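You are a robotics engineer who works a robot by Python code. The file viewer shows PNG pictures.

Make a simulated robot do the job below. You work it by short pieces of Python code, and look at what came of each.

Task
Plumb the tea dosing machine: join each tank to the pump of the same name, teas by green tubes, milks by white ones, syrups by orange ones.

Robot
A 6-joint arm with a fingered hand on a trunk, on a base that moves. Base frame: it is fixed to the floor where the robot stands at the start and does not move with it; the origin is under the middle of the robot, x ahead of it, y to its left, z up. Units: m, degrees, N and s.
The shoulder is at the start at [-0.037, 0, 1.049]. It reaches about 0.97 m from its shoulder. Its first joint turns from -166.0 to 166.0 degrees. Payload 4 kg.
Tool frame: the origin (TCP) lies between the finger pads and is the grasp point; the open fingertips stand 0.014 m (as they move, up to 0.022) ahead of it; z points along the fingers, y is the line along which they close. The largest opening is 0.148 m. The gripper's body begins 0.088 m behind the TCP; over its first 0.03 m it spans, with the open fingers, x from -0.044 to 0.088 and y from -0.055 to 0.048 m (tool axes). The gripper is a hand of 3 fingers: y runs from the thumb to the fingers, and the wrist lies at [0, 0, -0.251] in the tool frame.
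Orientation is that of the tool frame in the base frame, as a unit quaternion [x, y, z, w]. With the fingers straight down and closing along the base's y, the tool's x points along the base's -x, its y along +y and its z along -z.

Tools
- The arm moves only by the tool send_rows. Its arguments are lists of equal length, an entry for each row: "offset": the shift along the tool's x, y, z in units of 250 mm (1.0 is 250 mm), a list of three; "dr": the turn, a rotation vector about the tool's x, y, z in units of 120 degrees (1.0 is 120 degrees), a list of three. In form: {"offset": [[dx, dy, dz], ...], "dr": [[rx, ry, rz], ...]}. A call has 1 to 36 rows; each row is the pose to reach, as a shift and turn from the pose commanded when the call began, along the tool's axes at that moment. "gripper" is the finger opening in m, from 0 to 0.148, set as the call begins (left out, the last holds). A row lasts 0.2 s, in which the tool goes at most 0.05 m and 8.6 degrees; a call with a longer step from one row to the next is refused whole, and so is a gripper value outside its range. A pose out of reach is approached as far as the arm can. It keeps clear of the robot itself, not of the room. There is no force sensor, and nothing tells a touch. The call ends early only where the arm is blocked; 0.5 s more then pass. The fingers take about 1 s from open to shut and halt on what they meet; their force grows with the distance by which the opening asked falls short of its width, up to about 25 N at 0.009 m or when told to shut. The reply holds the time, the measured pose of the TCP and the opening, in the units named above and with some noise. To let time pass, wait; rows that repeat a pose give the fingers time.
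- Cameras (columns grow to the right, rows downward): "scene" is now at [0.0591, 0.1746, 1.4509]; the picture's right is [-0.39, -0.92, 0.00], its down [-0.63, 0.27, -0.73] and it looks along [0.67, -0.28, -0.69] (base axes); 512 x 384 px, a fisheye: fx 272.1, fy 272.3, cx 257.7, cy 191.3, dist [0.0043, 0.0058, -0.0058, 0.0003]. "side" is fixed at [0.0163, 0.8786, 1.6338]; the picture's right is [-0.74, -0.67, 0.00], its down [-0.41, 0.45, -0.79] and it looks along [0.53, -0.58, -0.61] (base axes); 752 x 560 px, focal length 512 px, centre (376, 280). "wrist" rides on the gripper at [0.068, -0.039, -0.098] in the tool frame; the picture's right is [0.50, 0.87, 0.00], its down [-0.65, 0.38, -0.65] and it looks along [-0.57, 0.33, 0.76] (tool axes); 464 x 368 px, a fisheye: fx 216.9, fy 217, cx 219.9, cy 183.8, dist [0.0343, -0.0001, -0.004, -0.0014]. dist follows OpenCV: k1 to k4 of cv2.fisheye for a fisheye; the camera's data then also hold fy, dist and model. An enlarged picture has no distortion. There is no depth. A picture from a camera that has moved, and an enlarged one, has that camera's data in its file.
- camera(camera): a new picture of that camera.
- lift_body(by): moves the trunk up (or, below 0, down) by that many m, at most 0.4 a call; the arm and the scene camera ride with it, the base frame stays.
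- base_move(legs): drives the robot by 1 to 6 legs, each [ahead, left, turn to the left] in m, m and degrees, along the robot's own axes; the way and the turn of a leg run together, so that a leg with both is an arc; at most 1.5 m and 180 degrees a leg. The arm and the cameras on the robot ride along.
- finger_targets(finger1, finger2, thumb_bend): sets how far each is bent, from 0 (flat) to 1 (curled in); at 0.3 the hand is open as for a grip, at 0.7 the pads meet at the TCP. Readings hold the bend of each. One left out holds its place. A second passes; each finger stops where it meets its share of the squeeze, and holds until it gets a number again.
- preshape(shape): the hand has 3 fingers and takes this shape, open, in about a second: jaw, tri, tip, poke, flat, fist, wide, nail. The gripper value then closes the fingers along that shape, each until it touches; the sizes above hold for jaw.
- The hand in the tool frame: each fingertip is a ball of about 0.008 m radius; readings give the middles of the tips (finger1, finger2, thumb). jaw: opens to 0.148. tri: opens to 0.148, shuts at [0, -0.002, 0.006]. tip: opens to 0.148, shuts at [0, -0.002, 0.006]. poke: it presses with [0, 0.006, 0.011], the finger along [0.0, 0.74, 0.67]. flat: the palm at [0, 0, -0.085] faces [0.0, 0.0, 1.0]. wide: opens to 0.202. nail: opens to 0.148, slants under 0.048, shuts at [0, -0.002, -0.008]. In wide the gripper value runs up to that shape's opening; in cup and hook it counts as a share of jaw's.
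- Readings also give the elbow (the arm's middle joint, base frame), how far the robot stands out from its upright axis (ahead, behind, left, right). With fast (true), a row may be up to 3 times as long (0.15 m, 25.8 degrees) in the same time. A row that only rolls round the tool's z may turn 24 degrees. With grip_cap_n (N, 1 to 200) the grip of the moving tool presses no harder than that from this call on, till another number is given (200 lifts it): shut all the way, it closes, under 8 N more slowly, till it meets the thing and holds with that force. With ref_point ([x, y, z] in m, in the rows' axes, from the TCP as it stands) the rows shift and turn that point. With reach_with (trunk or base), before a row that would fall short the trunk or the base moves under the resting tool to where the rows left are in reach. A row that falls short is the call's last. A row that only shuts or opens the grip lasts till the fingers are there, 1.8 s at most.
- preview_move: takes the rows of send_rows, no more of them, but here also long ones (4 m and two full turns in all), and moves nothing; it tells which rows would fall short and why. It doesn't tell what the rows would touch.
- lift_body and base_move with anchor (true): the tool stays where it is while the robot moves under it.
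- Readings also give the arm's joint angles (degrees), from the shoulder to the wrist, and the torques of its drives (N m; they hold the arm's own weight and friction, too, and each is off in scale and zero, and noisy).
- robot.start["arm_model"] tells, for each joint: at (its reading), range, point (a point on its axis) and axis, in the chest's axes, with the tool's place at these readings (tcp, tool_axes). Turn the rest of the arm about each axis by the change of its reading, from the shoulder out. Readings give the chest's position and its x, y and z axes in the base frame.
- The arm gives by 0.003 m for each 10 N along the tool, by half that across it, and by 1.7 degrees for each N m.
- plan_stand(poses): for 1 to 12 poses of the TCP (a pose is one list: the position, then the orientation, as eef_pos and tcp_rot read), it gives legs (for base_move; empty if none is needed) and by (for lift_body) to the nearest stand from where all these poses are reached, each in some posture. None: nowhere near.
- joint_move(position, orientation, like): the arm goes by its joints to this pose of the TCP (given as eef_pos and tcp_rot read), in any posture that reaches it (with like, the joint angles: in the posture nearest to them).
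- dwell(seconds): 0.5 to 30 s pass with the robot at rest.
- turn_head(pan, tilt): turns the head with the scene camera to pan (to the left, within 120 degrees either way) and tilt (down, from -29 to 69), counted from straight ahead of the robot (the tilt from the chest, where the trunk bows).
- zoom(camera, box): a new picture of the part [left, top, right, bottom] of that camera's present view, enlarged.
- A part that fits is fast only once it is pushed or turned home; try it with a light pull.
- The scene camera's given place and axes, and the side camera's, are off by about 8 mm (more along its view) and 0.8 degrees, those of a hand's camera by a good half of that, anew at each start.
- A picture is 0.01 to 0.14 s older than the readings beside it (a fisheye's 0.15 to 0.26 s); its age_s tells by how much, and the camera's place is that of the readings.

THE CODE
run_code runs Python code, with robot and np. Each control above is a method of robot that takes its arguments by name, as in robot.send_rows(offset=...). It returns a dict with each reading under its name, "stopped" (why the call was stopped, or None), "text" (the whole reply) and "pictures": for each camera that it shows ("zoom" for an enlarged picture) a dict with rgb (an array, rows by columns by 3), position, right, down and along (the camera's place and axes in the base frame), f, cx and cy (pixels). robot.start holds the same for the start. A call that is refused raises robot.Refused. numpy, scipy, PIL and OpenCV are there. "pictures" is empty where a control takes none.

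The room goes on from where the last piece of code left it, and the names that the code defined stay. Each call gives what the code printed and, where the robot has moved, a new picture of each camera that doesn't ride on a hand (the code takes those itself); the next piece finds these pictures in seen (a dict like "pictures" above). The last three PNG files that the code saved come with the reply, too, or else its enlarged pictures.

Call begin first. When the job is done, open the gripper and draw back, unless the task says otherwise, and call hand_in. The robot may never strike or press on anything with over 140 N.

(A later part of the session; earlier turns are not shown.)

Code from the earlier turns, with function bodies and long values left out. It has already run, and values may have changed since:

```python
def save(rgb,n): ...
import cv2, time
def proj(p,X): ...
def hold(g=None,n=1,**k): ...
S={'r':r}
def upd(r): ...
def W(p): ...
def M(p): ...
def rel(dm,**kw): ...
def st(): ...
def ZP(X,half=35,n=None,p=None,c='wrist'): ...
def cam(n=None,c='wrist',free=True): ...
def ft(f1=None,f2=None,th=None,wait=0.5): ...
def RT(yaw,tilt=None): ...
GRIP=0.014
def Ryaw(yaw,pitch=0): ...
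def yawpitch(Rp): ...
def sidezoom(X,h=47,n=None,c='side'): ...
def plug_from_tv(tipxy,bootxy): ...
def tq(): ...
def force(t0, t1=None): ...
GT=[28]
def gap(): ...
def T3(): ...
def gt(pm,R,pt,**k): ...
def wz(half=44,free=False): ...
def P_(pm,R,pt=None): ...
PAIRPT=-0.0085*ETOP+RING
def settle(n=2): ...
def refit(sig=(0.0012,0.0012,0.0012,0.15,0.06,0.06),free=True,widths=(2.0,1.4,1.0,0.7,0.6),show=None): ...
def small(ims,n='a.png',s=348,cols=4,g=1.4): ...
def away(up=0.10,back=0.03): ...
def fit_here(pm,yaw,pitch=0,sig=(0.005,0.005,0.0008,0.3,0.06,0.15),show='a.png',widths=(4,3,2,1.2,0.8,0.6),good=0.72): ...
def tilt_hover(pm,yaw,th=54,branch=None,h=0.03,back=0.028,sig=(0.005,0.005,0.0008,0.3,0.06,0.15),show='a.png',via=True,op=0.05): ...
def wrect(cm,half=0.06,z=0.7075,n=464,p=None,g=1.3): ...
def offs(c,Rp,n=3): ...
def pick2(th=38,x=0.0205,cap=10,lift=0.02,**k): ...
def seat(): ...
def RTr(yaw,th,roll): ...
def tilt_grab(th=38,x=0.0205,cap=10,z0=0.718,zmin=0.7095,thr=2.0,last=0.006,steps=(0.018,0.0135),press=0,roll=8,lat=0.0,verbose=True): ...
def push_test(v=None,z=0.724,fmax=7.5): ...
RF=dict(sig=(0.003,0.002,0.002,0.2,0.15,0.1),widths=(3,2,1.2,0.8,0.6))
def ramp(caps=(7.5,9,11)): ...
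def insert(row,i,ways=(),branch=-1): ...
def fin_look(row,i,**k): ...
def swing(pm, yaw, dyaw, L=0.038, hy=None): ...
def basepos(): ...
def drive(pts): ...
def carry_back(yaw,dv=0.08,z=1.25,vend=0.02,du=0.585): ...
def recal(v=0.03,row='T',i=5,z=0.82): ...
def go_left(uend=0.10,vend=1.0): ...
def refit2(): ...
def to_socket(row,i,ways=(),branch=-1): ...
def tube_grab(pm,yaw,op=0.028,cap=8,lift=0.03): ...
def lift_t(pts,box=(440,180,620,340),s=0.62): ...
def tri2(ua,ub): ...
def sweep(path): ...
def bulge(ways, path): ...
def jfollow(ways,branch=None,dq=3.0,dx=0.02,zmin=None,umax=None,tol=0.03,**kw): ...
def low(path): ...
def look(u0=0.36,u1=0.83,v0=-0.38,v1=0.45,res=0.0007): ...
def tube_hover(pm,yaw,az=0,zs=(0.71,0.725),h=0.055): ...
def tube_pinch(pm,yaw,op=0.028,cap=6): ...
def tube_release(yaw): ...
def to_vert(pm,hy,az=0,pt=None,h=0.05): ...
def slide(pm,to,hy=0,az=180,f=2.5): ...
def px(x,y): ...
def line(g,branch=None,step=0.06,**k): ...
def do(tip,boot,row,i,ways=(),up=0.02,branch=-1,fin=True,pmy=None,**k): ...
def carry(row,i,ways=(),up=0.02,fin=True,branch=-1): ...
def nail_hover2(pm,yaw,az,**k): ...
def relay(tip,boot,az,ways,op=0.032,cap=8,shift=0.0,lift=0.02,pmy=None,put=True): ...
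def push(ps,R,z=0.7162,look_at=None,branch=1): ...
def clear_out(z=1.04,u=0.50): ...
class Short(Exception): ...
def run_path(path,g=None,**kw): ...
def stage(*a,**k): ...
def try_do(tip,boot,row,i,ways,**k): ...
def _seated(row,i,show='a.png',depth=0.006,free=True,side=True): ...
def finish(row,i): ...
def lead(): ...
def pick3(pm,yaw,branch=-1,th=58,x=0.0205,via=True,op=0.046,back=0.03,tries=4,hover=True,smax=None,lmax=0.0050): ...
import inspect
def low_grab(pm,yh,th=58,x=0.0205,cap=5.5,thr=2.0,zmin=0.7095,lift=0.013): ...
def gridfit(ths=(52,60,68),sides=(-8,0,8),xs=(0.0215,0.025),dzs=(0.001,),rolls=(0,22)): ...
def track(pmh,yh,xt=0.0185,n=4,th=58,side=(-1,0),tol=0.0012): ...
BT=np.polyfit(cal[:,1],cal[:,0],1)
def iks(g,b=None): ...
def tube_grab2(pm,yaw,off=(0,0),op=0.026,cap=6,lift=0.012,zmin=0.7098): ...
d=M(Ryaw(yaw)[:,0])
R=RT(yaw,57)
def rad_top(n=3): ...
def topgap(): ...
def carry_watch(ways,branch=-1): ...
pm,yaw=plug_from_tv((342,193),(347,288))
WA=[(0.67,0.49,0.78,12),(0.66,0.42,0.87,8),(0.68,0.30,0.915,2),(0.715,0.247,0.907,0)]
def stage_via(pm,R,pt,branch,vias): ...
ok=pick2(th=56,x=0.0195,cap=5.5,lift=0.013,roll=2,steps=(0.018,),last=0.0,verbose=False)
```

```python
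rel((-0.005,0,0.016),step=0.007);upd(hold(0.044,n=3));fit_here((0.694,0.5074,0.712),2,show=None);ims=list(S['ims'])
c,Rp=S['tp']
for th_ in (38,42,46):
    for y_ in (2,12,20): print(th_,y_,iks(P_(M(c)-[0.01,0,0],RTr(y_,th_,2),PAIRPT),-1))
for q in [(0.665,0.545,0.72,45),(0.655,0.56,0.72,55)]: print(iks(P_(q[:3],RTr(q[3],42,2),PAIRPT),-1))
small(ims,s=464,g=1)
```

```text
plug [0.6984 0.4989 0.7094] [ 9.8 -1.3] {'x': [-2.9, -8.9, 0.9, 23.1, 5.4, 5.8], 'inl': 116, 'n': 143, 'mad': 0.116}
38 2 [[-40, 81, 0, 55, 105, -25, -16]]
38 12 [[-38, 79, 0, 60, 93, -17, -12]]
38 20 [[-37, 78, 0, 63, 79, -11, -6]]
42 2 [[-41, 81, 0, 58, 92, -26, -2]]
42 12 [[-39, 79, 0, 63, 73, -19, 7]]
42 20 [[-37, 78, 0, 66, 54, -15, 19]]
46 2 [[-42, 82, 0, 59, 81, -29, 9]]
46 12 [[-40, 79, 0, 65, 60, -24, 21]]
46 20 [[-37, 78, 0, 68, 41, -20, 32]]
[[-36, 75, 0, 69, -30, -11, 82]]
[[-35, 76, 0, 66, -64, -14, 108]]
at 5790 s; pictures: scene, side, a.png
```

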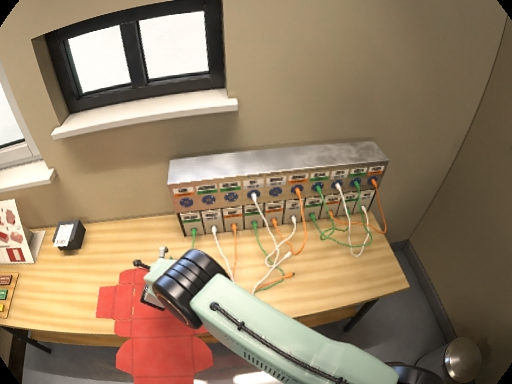

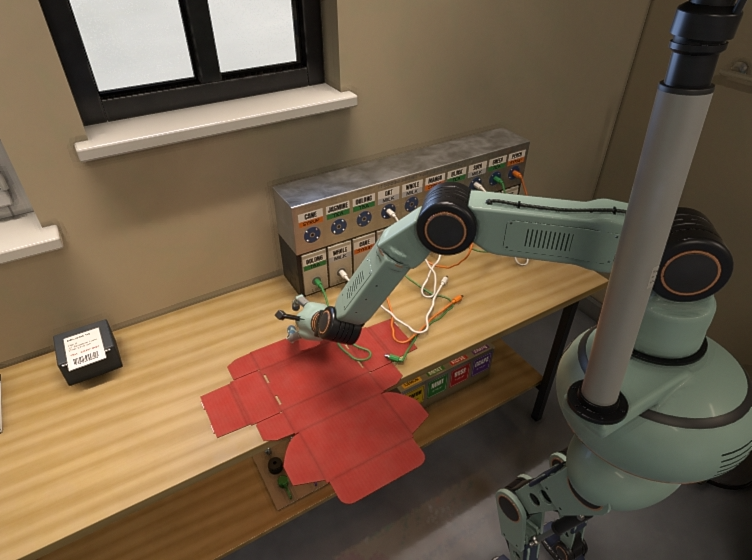

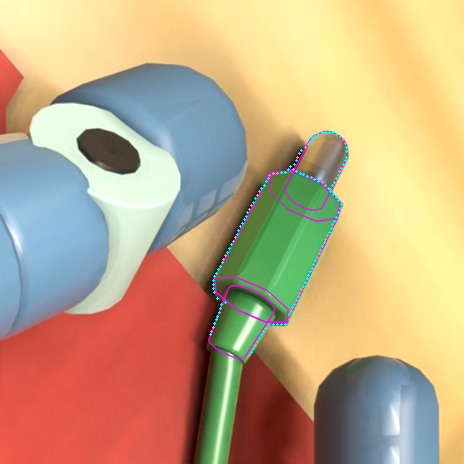

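```python
c,Rp=S['tp'];c=c+W((-0.001,0.0015,0.002))-W((0,0,0));S['tp']=(c,Rp)
tilt_grab(th=46,x=0.012,cap=5.5,roll=2,steps=(0.018,),last=0.0,verbose=True)
rel((0,0,0.008),step=0.002);upd(hold(n=1));print(gap());ims=[wz()['rgb']]
if gap()>22:
    jfollow([P_((0.675,0.53,0.723),RTr(30,49,2),PAIRPT),P_((0.648,0.555,0.722),RTr(58,50,2),PAIRPT)],-1,dq=1.5,dx=0.008);upd(hold(n=2));print(gap());ims+=[wz()['rgb']]
    gt((0.648,0.555,0.7175),RTr(58,50,2),PAIRPT,step=0.002);upd(hold(0.022,n=2));upd(hold(0.034,n=2));rel((0,0,0.028),step=0.007);upd(hold(0.044,n=2))
    gt((0.642,0.543,0.745),RTr(58,57,2),PAIRPT,step=0.005);settle(2)
    fit_here((0.648,0.553,0.7145),55,show=None);ims+=S['ims']+[wrect((0.65,0.52),0.1,0.712)]
small(ims,g=1)
```

```text
[(0.714, 1.8), (0.7132, 5.4)] [[-10.9, -15.3, 2.7], [-11.2, 16.6, 4.6], [9.7, 0.0, 25.0]]
0.018 (0.7111, 4.5) [[-11.4, -14.9, 2.7], [-12.4, 14.6, 3.3], [3.6, 0.5, 19.7]]
shut [1.2 1.9 2.1] 0.0157 [[-11.0, -11.9, 2.6], [-12.2, 14.6, 3.0], [-2.4, 1.0, 15.6]] 26.6
27.6
12.3
plug [0.6655 0.5563 0.7149] [74.1 -2.6] {'x': [5.8, -12.4, 0.4, -10.9, 0.8, 19.3], 'inl': 24, 'n': 140, 'mad': 0.342}
at 5824 s; pictures: scene, side, a.png
```

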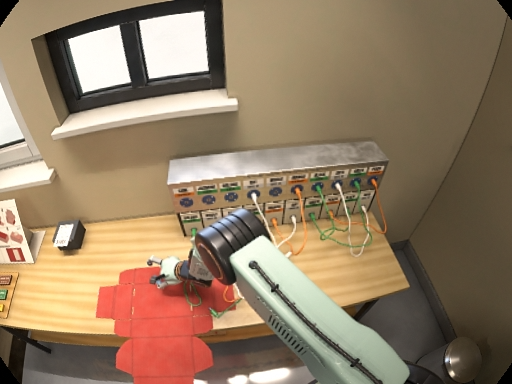

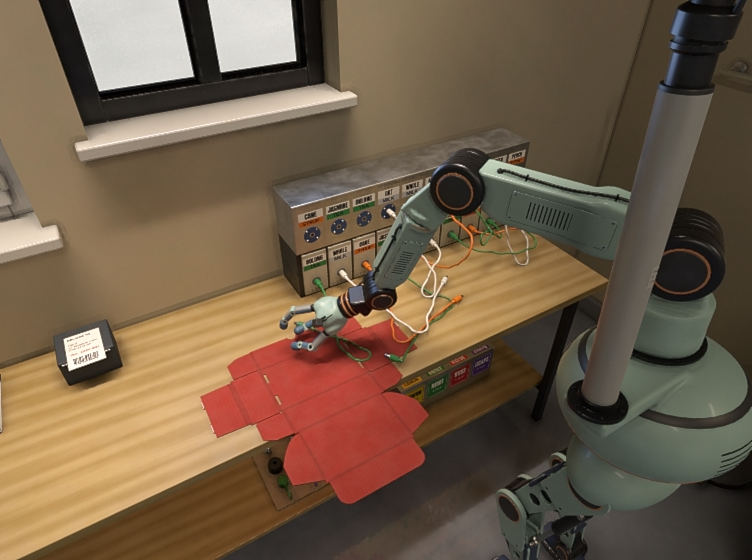

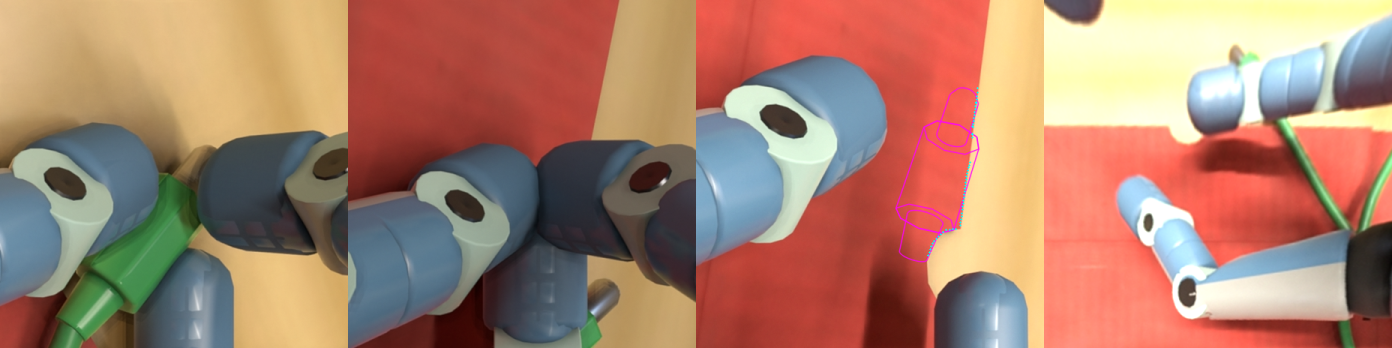

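```python
def lock_pair(cap=11,db=0.0):
    r0=rad_top();upd(hold(n=1,grip_cap_n=cap));ft(f1=float(np.polyval(BT,r0)+db),wait=0);ft(f2=0.72,th=0.72,wait=0);print('locked',T3(),gap(),S['r']['bend'])
pm=np.array([0.702,0.502,0.712]);d=M(Ryaw(25)[:,0])
jfollow([P_(pm-0.014*d+[0,0,0.034],RT(22,50),PAIRPT)],-1,dq=2.5,dx=0.014);settle(2)
fit_here(pm,28,show=None);ims=list(S['ims']);small(ims+[wrect(pm,0.07,0.712)],s=464,g=1)
```

```text
plug [0.6993 0.4961 0.7123] [33.7 -3.2] {'x': [-5.1, -4.0, 0.3, -13.1, 2.5, 6.1], 'inl': 120, 'n': 128, 'mad': 0.066}
at 5827 s; pictures: scene, side, a.png
```

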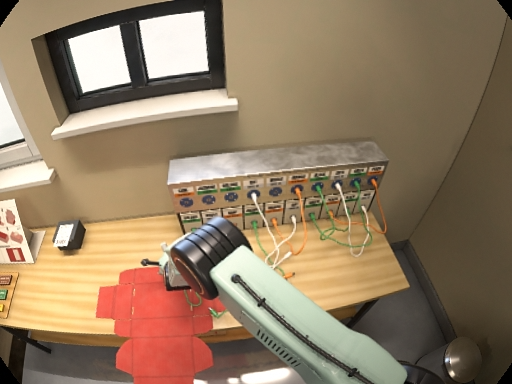

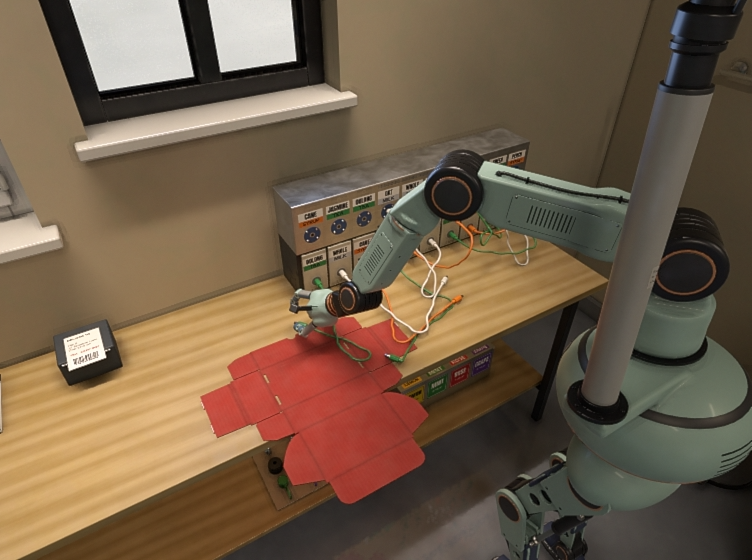

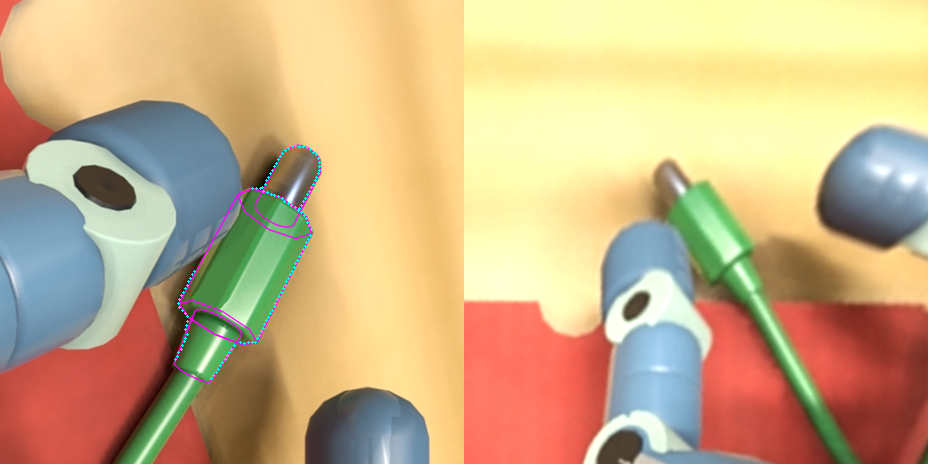

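```python
tilt_grab(th=47,x=0.012,cap=5.5,roll=2,steps=(0.018,),last=0.018,verbose=True);lock_pair(cap=9)
rel((0,0,0.007),step=0.002);upd(hold(n=1));print(gap());ims=[wz()['rgb']]
if gap()>22:
    z=M(S['cmd'][0]+S['cmd'][1]@PAIRPT)[2];print(z)
    jfollow([P_((0.675,0.53,z+0.002),RTr(46,49,2),PAIRPT),P_((0.645,0.555,z+0.002),RTr(62,50,2),PAIRPT)],-1,dq=1.5,dx=0.008);upd(hold(n=2));print(gap());ims+=[wz()['rgb']]
    gt((0.645,0.555,0.7165),RTr(62,50,2),PAIRPT,step=0.002);upd(hold(0.022,n=3));settle(1)
    fit_here((0.644,0.553,0.7145),58,show=None);ims+=S['ims']+[wrect((0.65,0.52),0.1,0.712)]
small(ims,g=1)
```

```text
[(0.7148, 0.6), (0.714, 2.4)] [[-12.5, -16.2, 1.3], [-13.5, 16.9, 2.2], [6.1, -0.3, 22.1]]
0.018 (0.7112, 2.6) [[-10.2, -13.1, 2.9], [-12.1, 14.8, 3.7], [3.4, 0.1, 20.1]]
shut [0.5 1.5 2.6] 0.017 [[-10.2, -13.1, 2.9], [-12.1, 14.8, 3.7], [3.4, 0.1, 20.1]] 28.0
locked [[-6.2, -15.0, 7.5], [-7.4, 12.1, 6.3], [14.8, -0.3, 5.0]] 27.2 [0.67, 0.65, 0.68]
28.0
0.7182001256629523
28.0
plug [0.646  0.5565 0.7147] [63.1 -1.3] {'x': [4.0, 0.1, 0.2, -1.4, 1.3, 5.1], 'inl': 101, 'n': 119, 'mad': 0.104}
at 5856 s; pictures: scene, side, a.png
```

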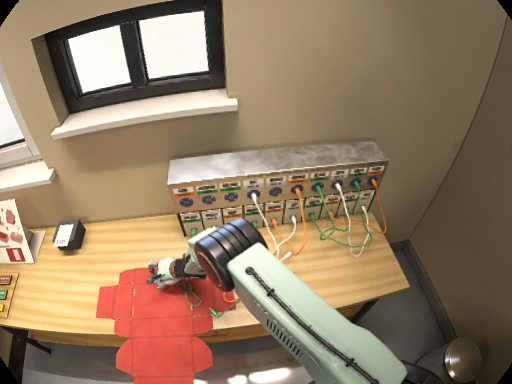

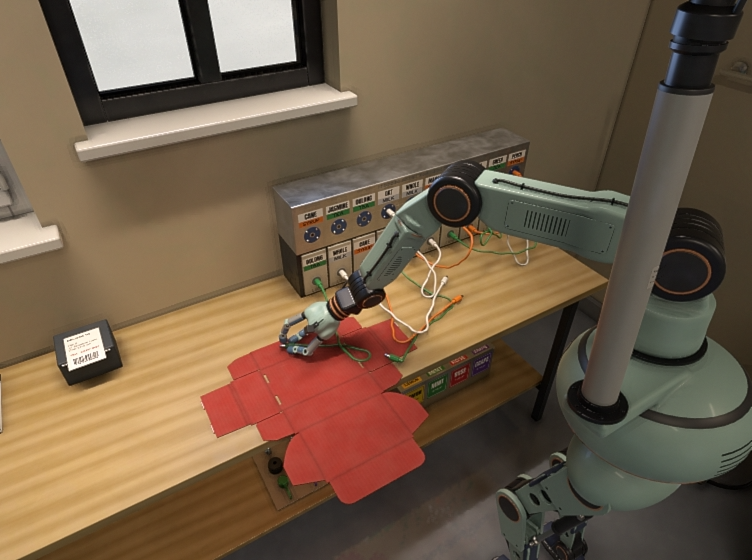

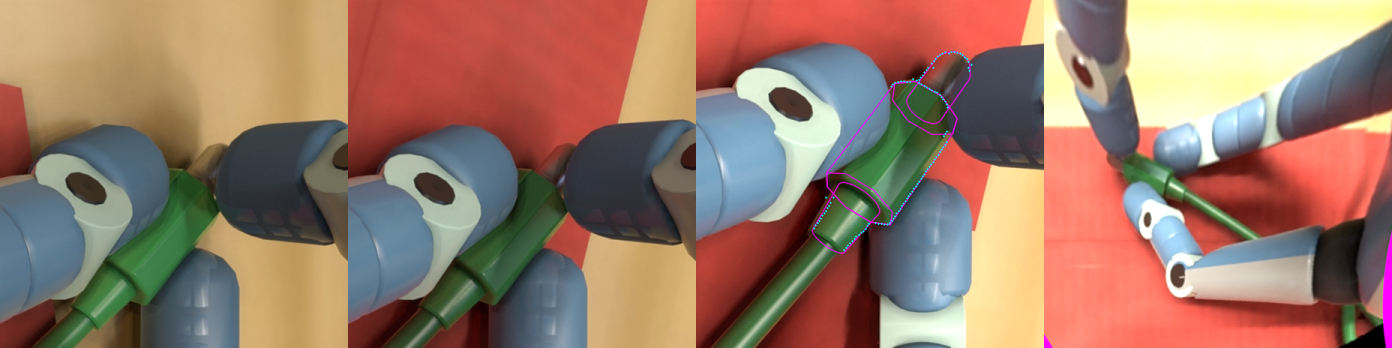

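```python
src=inspect.getsource(low_grab).replace("lift=0.013):","lift=0.013,dz=0.0):").replace("pm[2]=0.7175;","pm[2]=0.7175+dz;").replace("np.arange(0.7168,","np.arange(0.7168+dz,")
exec(src)
c,Rp=S['tp'];a=M(Rp[:,0]);pmh=M(c)-0.0195*a;pmh[2]=0.7190;yh=63
gt(pmh,RTr(yh,58,2),PAIRPT,step=0.003,astep=2);settle(1);fit_here(M(c-GRIP*Rp[:,0]),63,show=None);c,Rp=S['tp'];a=M(Rp[:,0]);print('x',(M(c)-pmh)@a)
pmh=M(c)-0.0195*a;ok=low_grab(pmh,yawpitch(Rp)[0],th=58,dz=0.002)
if ok:
    ok=ramp();S['pims']+=S['ims'];print('lead',lead(),'top',topgap(),'gap',gap());small(S['pims'],s=464,g=1)
```

```text
plug [0.6452 0.5548 0.7157] [63.7  1.1] {'x': [-1.9, -0.0, 1.0, 4.0, -1.1, 0.7], 'inl': 110, 'n': 126, 'mad': 0.069}
x 0.017568629702750485
[(0.7188, 0.2), (0.718, 0.2), (0.7172, 0.7), (0.7164, 2.9)]
shut [1.  0.2 1.4] 0.0157 [[-18.2, -14.9, 1.3], [-19.5, 12.0, 1.5], [-11.2, -0.6, 15.8]] 26.9
eff tilt 56.1 side -0.1 tip [ 8.3  5.7 35.1] fingers [[-19.6, -13.4, 1.7], [-20.5, 13.5, 1.4], [-12.2, 1.5, 17.3]] {'x': [-0.4, -0.0, 0.9, 4.4, -3.9, 0.0], 'inl': 96, 'n': 99, 'mad': 0.067} 0.0158
held True 26.9 seat 1.6 lead 7.9
refit eff tilt 55.8 side -0.7 tip [ 8.7  6.5 34.6] fingers [[-19.8, -13.8, 2.3], [-19.8, 13.6, 0.7], [-14.8, 1.7, 15.8]] 78 88 0.061 27.5
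ramped True seat 1.5
lead 0.0049621225760971555 top 0.01580564769124401 gap 27.5
at 5875 s; pictures: scene, side, a.png
```

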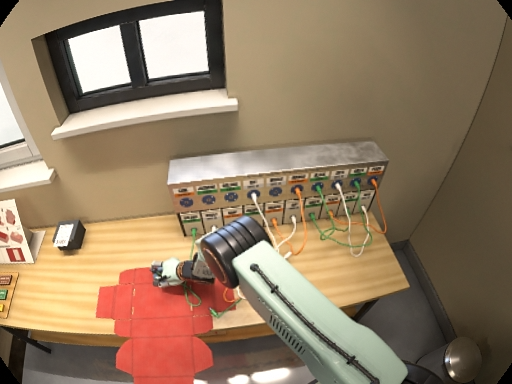

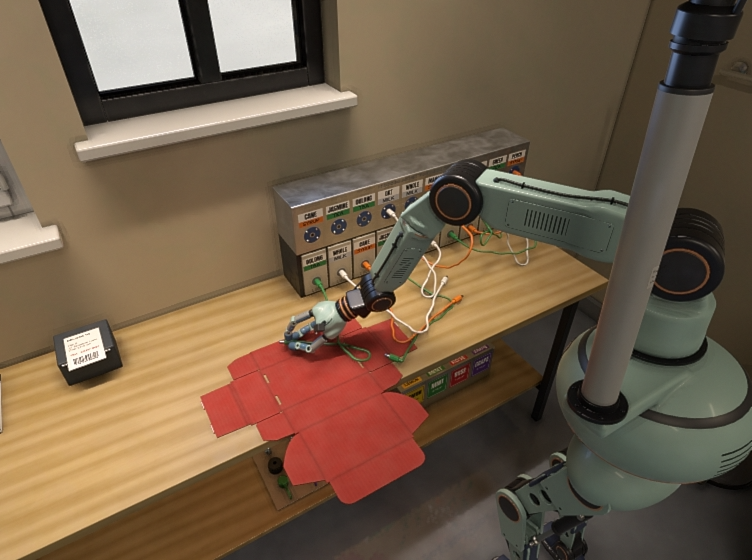

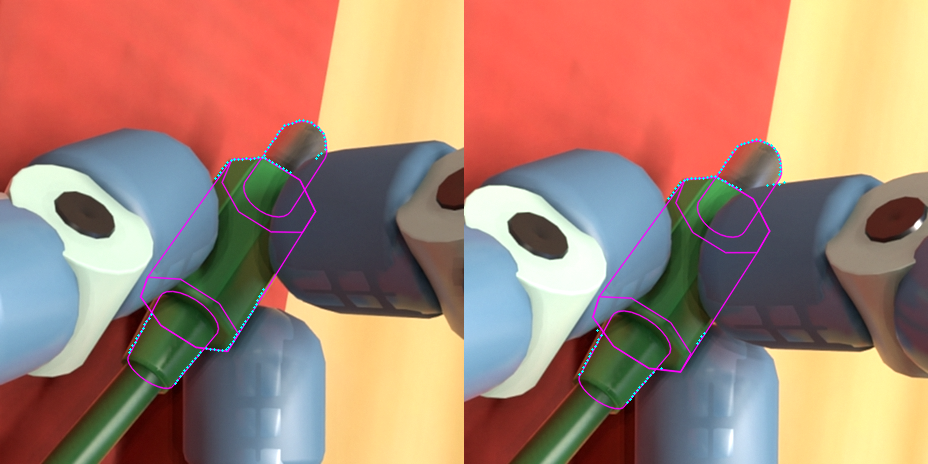

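```python
def unlock(caps=(7.5,9,11)):
    for cap in caps:
        upd(hold(0.0,n=3,grip_cap_n=cap));upd(hold(n=2))
        if gap()<20: return False
    refit(**RF);print('unlocked seat %.1f lead %.1f top %.1f gap %.1f'%(seat()*1e3,lead()*1e3,topgap()*1e3,gap()));return gap()>24.5
lock_pair(11,db=-0.002);refit(**RF);ims=list(S['ims']);print(seat(),topgap())
unlock();ims+=S['ims'];small(ims,s=464,g=1)
```

```text
locked [[-5.7, -15.1, 6.8], [-7.1, 11.1, 9.2], [9.3, 0.5, 6.6]] 26.4 [0.69, 0.65, 0.7]
refit eff tilt 57.0 side -0.9 tip [ 8.   7.4 37.2] fingers [[-20.4, -13.2, 2.8], [-19.6, 13.1, 0.4], [-12.6, 2.6, 15.5]] 80 88 0.057 26.4
0.0015957741396559462 0.015535671318504937
refit eff tilt 62.6 side -3.2 tip [ 4.4  7.9 37.6] fingers [[-19.3, -12.7, 1.8], [-19.8, 12.9, 2.5], [-16.6, 2.3, 12.7]] 44 56 0.048 25.6
unlocked seat 2.1 lead 2.9 top 12.7 gap 25.6
at 5882 s; pictures: scene, side, a.png
```

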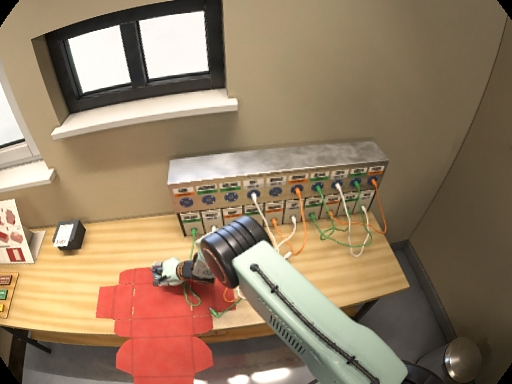

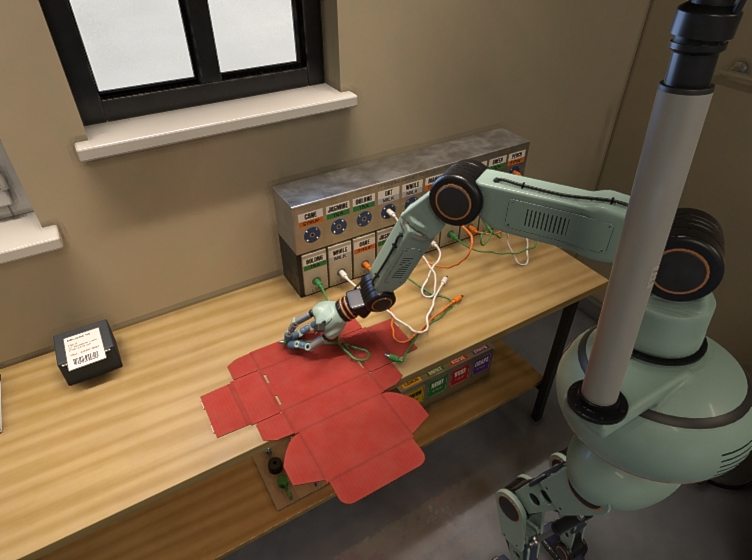

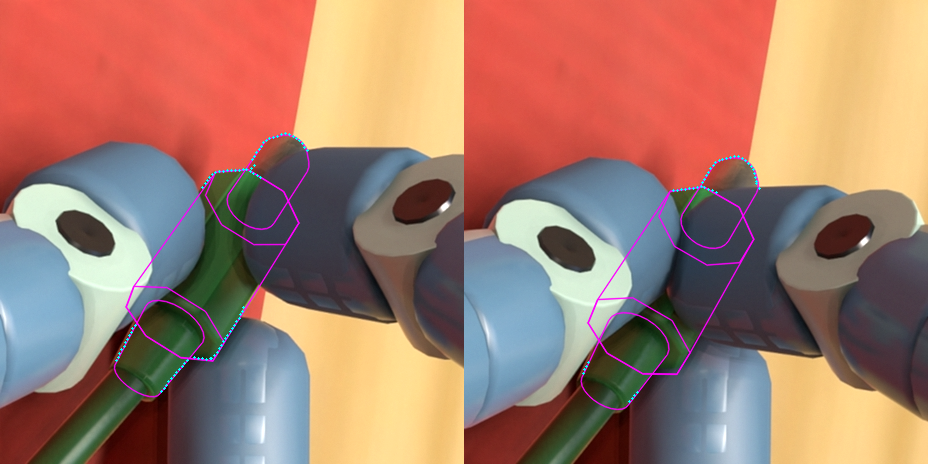

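```python
def regrip(pm,yh,dz=0.0,th=58,x=0.0195):
    pmh=np.array([pm[0],pm[1],0.7150+dz]);gt(pmh,RTr(yh,th,2),PAIRPT,step=0.003,astep=2);upd(hold(0.022,n=3));pmh[2]=0.717+dz;gt(pmh,RTr(yh,th,2),PAIRPT);settle(1)
    fit_here(pmh*[1,1,0]+[0,0,0.7125+dz]+0.006*M(Ryaw(yh)[:,0]),yh,show=None);c,Rp=S['tp'];a=M(Rp[:,0]);print('x',(M(c)-pmh)@a)
    if S['info']['inl']<70: small(S['ims']);return False
    pmh=M(c)-x*a;S['pmh']=pmh;S['yh']=yawpitch(Rp)[0];ok=low_grab(pmh,S['yh'],th=th,dz=dz)
    if ok:
        ok=ramp();S['pims']+=S['ims'];print('lead %.1f top %.1f gap %.1f'%(lead()*1e3,topgap()*1e3,gap()));small(S['pims'],s=464,g=1)
    return ok and gap()>=25.8 and seat()<0.0022
print(regrip(pmh,63.7,dz=0.002))
```

```text
plug [0.6462 0.5566 0.7158] [64.3  1.3] {'x': [1.5, -0.1, 1.3, 3.8, -1.3, 0.6], 'inl': 116, 'n': 138, 'mad': 0.067}
x 0.021414466744200247
[(0.7188, -0.3), (0.718, -0.4), (0.7172, -0.1), (0.7164, 1.4), (0.7156, 1.6), (0.7148, 3.8)]
shut [-0.6  0.9  2.5] 0.0186 [[-20.7, -15.0, 1.3], [-21.4, 11.6, -0.5], [-14.9, -1.8, 14.2]] 26.7
eff tilt 56.9 side -1.7 tip [ 8.5  6.2 35.4] fingers [[-19.9, -12.4, 2.3], [-21.7, 13.3, 0.6], [-12.2, 0.5, 18.3]] {'x': [0.4, -0.7, 0.9, -0.6, -3.0, -1.8], 'inl': 72, 'n': 87, 'mad': 0.08} 0.0164
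held True 25.9 seat 1.4 lead 8.6
refit eff tilt 56.5 side 0.1 tip [ 9.7  5.7 34.8] fingers [[-20.1, -13.3, 1.8], [-21.3, 13.7, 0.1], [-14.7, -0.1, 15.9]] 80 94 0.055 27.1
ramped True seat 0.9
lead 6.0 top 15.9 gap 27.1
True
at 5903 s; pictures: scene, side, a.png
```

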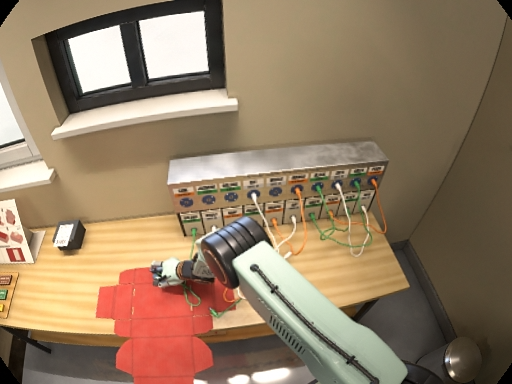

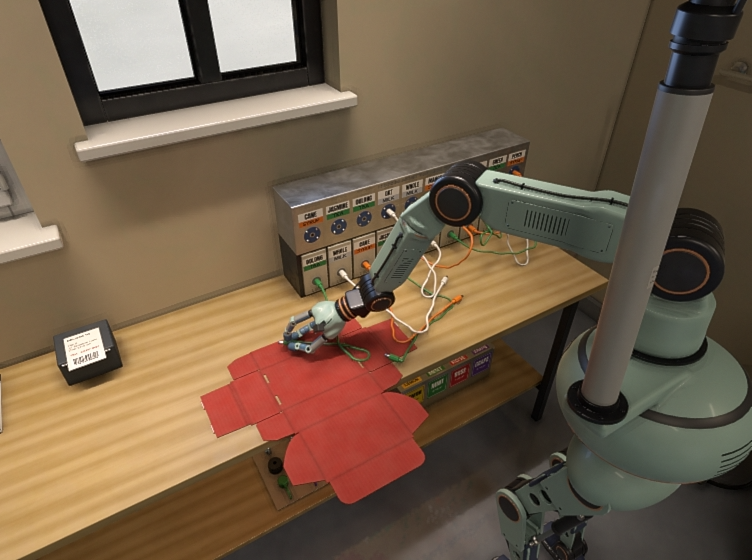

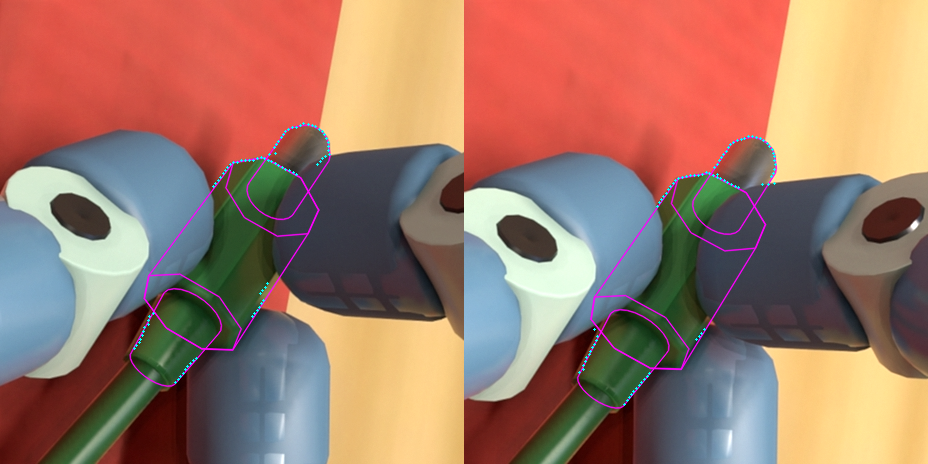

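```python
WA=[(0.645,0.53,0.77,58),(0.64,0.47,0.83,40),(0.65,0.39,0.89,18),(0.675,0.30,0.915,4),(0.715,0.247,0.907,0)]
rel((0,0,0.015),step=0.006);ok=carry_watch(WA);print(ok);small(S['cims'][-4:],g=1)
```

```text
refit eff tilt 53.7 side 0.7 tip [10.9  6.  34.4] fingers [[-21.5, -13.1, 2.1], [-21.6, 13.8, 0.5], [-14.3, -0.1, 16.0]] 72 100 0.093 26.9
   seat 1.3 top 16.0
refit eff tilt 49.3 side 0.8 tip [12.   6.6 33.7] fingers [[-21.5, -13.1, 3.4], [-21.6, 13.8, 1.9], [-15.1, 1.1, 15.2]] 77 102 0.098 26.9
   seat 2.6 top 15.2
refit eff tilt 48.4 side 0.4 tip [12.2  6.4 32.8] fingers [[-19.7, -12.8, 3.8], [-21.1, 13.2, 1.7], [-12.2, -0.3, 15.0]] 57 94 0.138 26.1
   seat 2.8 top 15.0
LOST at (0.675, 0.3, 0.915, 4)
False
at 5915 s; pictures: scene, side, a.png
```

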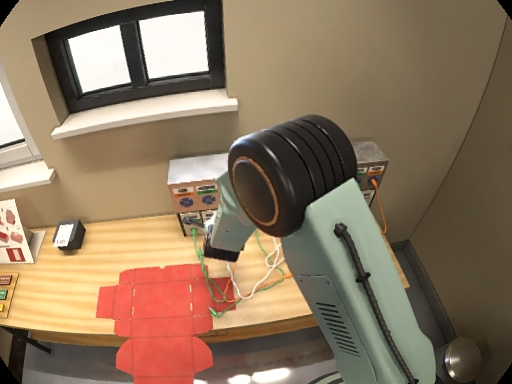

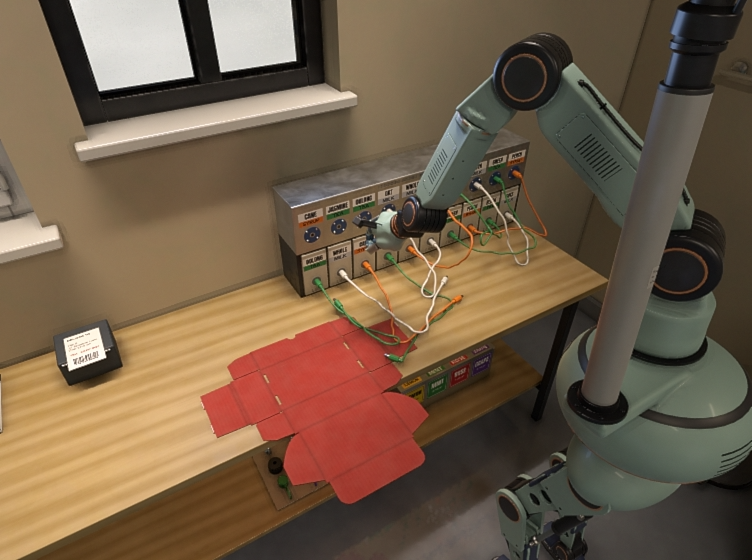

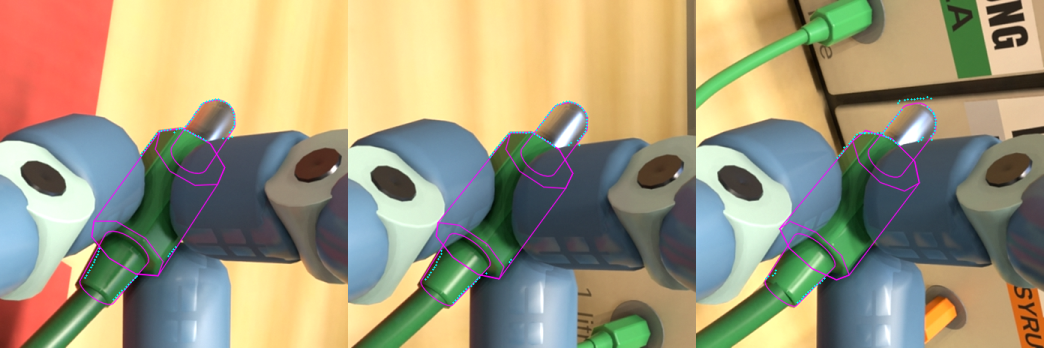

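```python
upd(hold(0.04,n=2));away(0.10,0.07);look(0.42,0.82,0.1,0.62,res=0.0005)
zs=sidezoom(W((0.65,0.33,0.74)),55);save(zs['rgb'],'b.png')
```

```text
at 5925 s; pictures: scene, side, a.png, b.png
```

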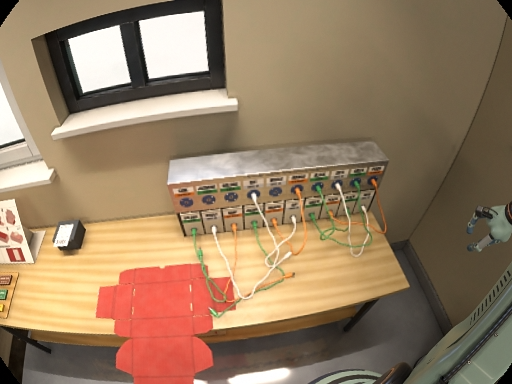

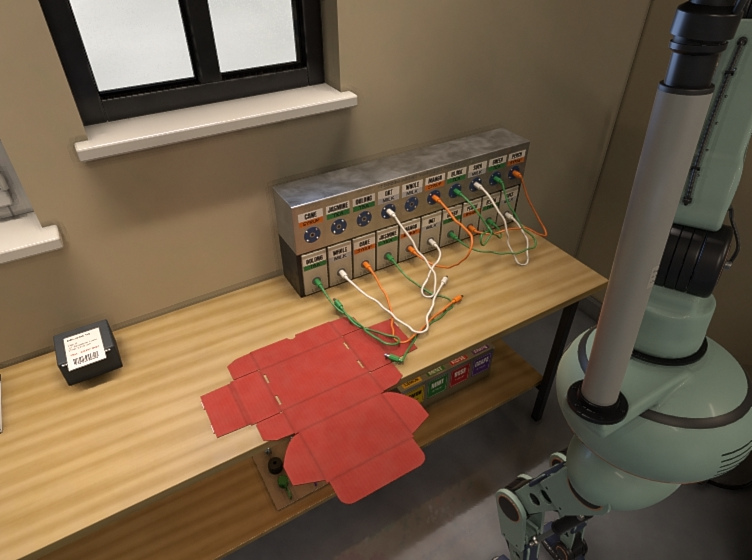

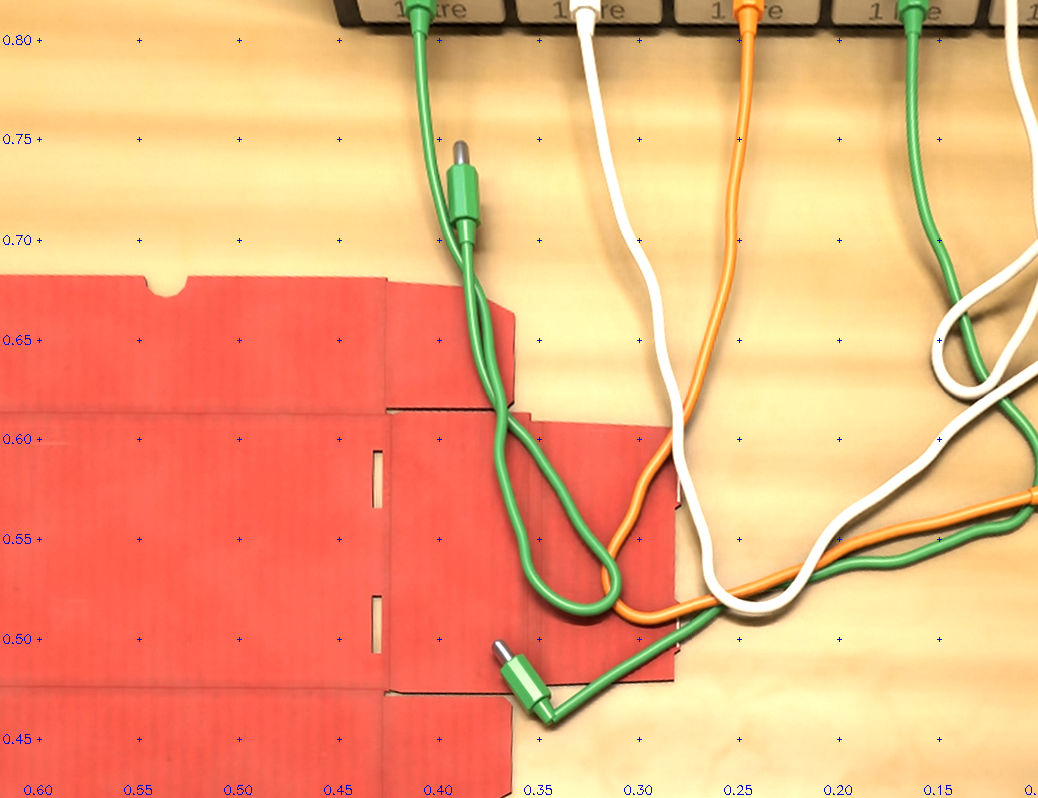

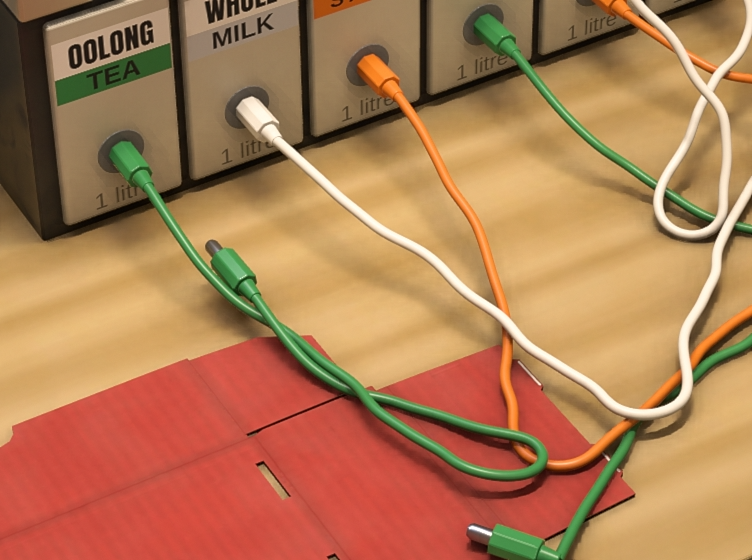

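```python
pm,yaw=plug_from_tv((460,142),(467,243));print(pm,yaw)
sc=cam(c='scene');C=np.array(sc['position']);X0=W(pm)
for z in np.arange(0.712,0.75,0.006):
    t=(z-C[2])/(X0[2]-C[2]);X=C+t*(X0-C);print(M(X).round(3),np.round(proj(zs,X)))
d=M(Ryaw(yaw)[:,0]);R=RT(yaw,57)
stage_via(pm,R,PAIRPT,-1,[(0.45,45,55),(0.475,80,57),(0.3,0,57)]);line(P_(pm-0.06*d+[0,0,0.11],R,PAIRPT),-1);upd(hold(0.046,n=2))
line(P_(pm-0.035*d+[0,-0.01,0.055],R,PAIRPT),-1);settle(2)
z=ZP(W(pm+[-0.01,0,0.015]),60);save(z['rgb'],'a.png')
```

```text
[0.7193 0.3879 0.712 ] 3.96465472285619
[0.719 0.388 0.712] [221. 287.]
[0.715 0.387 0.718] [225. 282.]
[0.711 0.386 0.724] [230. 277.]
[0.707 0.385 0.73 ] [234. 272.]
[0.703 0.385 0.736] [238. 267.]
[0.699 0.384 0.742] [243. 262.]
[0.696 0.383 0.748] [247. 257.]
at 5941 s; pictures: scene, side, a.png
```

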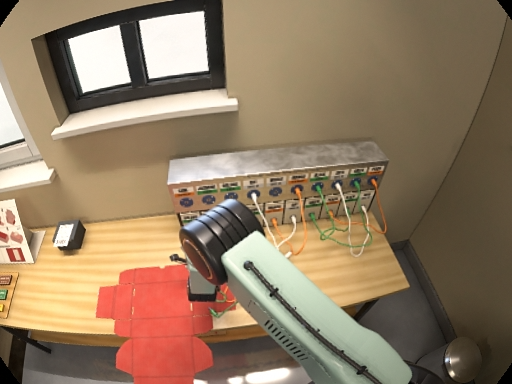

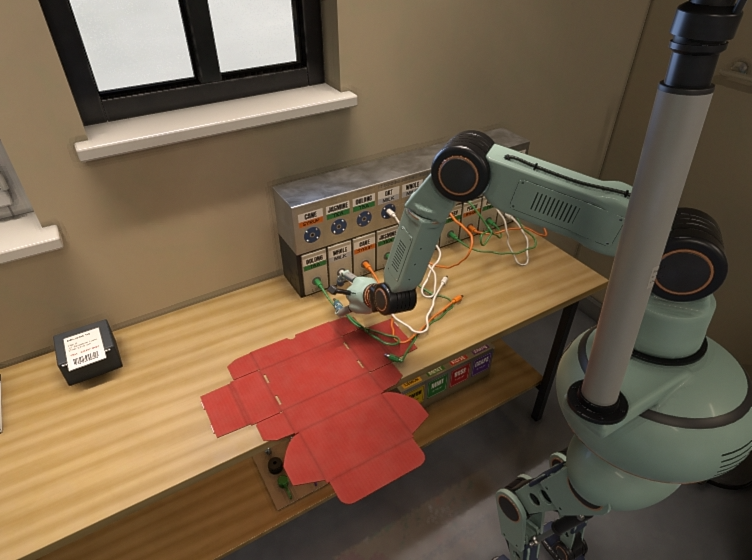

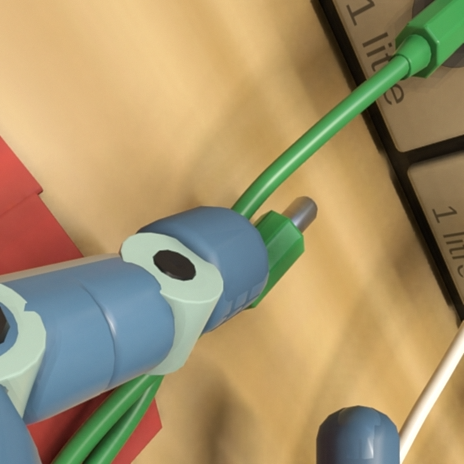

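```python
upd(hold(0.075,n=4));pm=np.array([0.705,0.385,0.733]);line(P_(pm-0.022*d+[0,0.004,0.03],R,PAIRPT),-1);settle(2)
fit_here(pm,4,sig=(0.005,0.005,0.004,0.3,0.2,0.15),show=None);ims=list(S['ims']);p=S['p']
sd=sidezoom(W(pm),30);row=[]
for z in (0.72,0.735): row+=[wrect(pm,0.05,z,n=348,p=p,g=1.2)]
save(np.hstack([cv2.resize(ims[0],(348,348))]+row+[cv2.resize(sd['rgb'][48:512,144:608],(348,348))]),'a.png')
```

```text
plug [0.7075 0.3853 0.7284] [1.8 3. ] {'x': [2.5, 0.2, -4.6, 1.0, -3.0, -2.1], 'inl': 118, 'n': 135, 'mad': 0.053}
at 5943 s; pictures: scene, side, a.png
```

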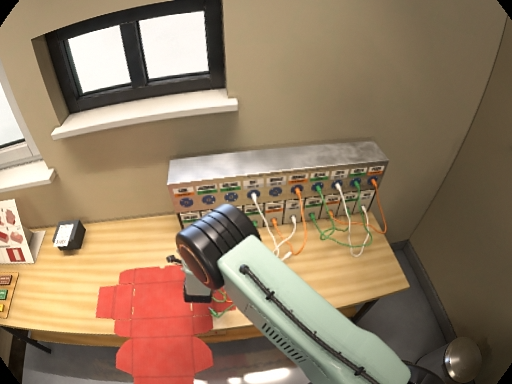

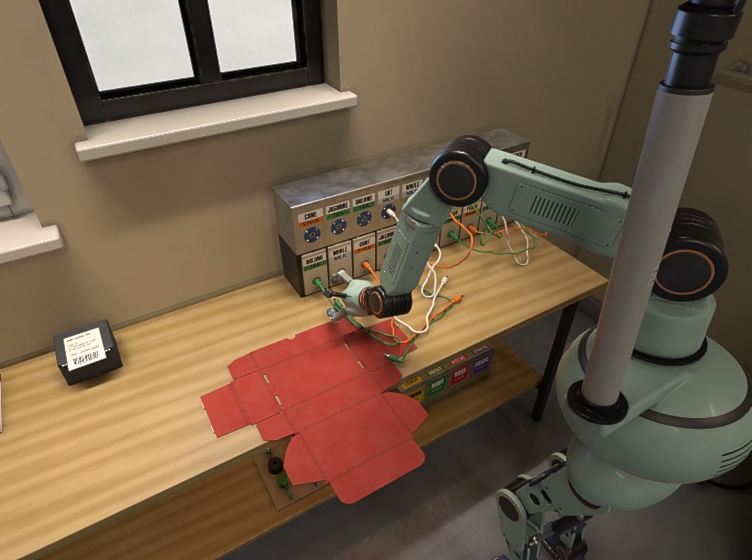

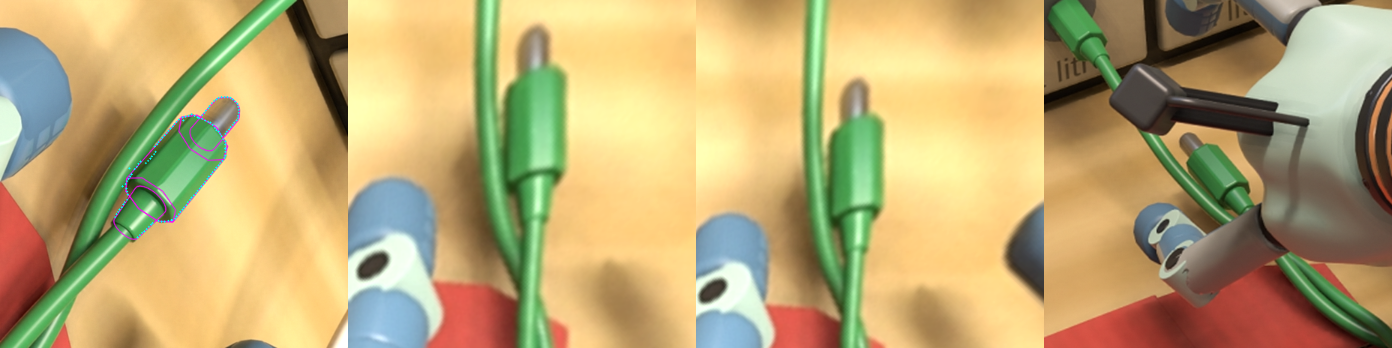

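```python
Tn=np.array([[0.0236,0.0135,0.0063],[-0.0238,0.0139,0.0068],[0,-0.0283,0.0065]])
for rl in (20,-20):
    Rr=RTr(2,56,rl);print(rl,[(M(Rr@(t-PAIRPT))*1000).round(1).tolist() for t in Tn],iks(P_((0.70,0.385,0.728),Rr,PAIRPT),-1))
```

```text
20 [[20.5, -9.2, 27.7], [-1.5, -20.9, -12.6], [-3.6, 24.6, 3.7]] [[-30, 74, 0, 90, 19, -48, 76]]
-20 [[19.8, 10.9, 27.6], [-1.4, -24.2, 3.7], [-3.5, 21.2, -13.0]] [[-40, 78, 0, 76, 65, -49, 11]]
at 5943 s; pictures: none, as the robot has not moved
```

```python
c,Rp=S['tp'];Rr=RTr(2,57,20);GT[0]=57;pmh=M(c-0.020*Rp[:,0]);print(pmh)
gt(pmh+[-0.004,0,0.022],Rr,PAIRPT,step=0.008,astep=3);upd(hold(0.028,n=3,grip_cap_n=5.5));t0=S['t0']=tq();ims=[]
for dz_,op_ in ((0.009,0.025),(0.003,0.022),(0.0,0.022)):
    gt(pmh+[0,0,dz_],Rr,PAIRPT,step=0.003);upd(hold(op_,n=3));settle(1);F=force(t0)
    fit_here(M(c-GRIP*Rp[:,0]),yawpitch(Rp)[0],pitch=yawpitch(Rp)[1],sig=(0.002,0.002,0.002,0.3,0.1,0.1),show=None);ims+=S['ims'];c,Rp=S['tp'];print(F.round(1),offs(c,Rp,2).tolist())
    if F[2]>2: break
small(ims,s=464,g=1.2)
```

```text
[0.7015 0.3852 0.7281]
plug [0.707  0.3852 0.729 ] [2.5 2.9] {'x': [-0.4, -0.2, 0.6, -10.6, 0.1, 0.6], 'inl': 138, 'n': 139, 'mad': 0.074}
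[-0.5 -0.1  0.2] [[-20.8, -17.5, 0.6], [-19.6, 16.1, 11.9], [-2.7, -8.8, 31.0]]
plug [0.7067 0.3865 0.7312] [3.  6.4] {'x': [-0.2, 1.3, 2.2, -21.6, -3.5, -0.1], 'inl': 94, 'n': 108, 'mad': 0.057}
[-0.5 -0.  -0. ] [[-20.8, -14.6, -4.8], [-19.4, 13.1, 4.6], [-6.6, -7.5, 18.8]]
plug [0.7068 0.3863 0.73  ] [2.7 5. ] {'x': [-0.0, -0.2, -1.2, -22.7, 1.4, -0.0], 'inl': 116, 'n': 124, 'mad': 0.082}
[-0.6 -0.2  0.6] [[-19.3, -14.8, -4.3], [-18.0, 12.9, 5.2], [-5.2, -7.6, 19.4]]
at 5956 s; pictures: scene, side, a.png
```

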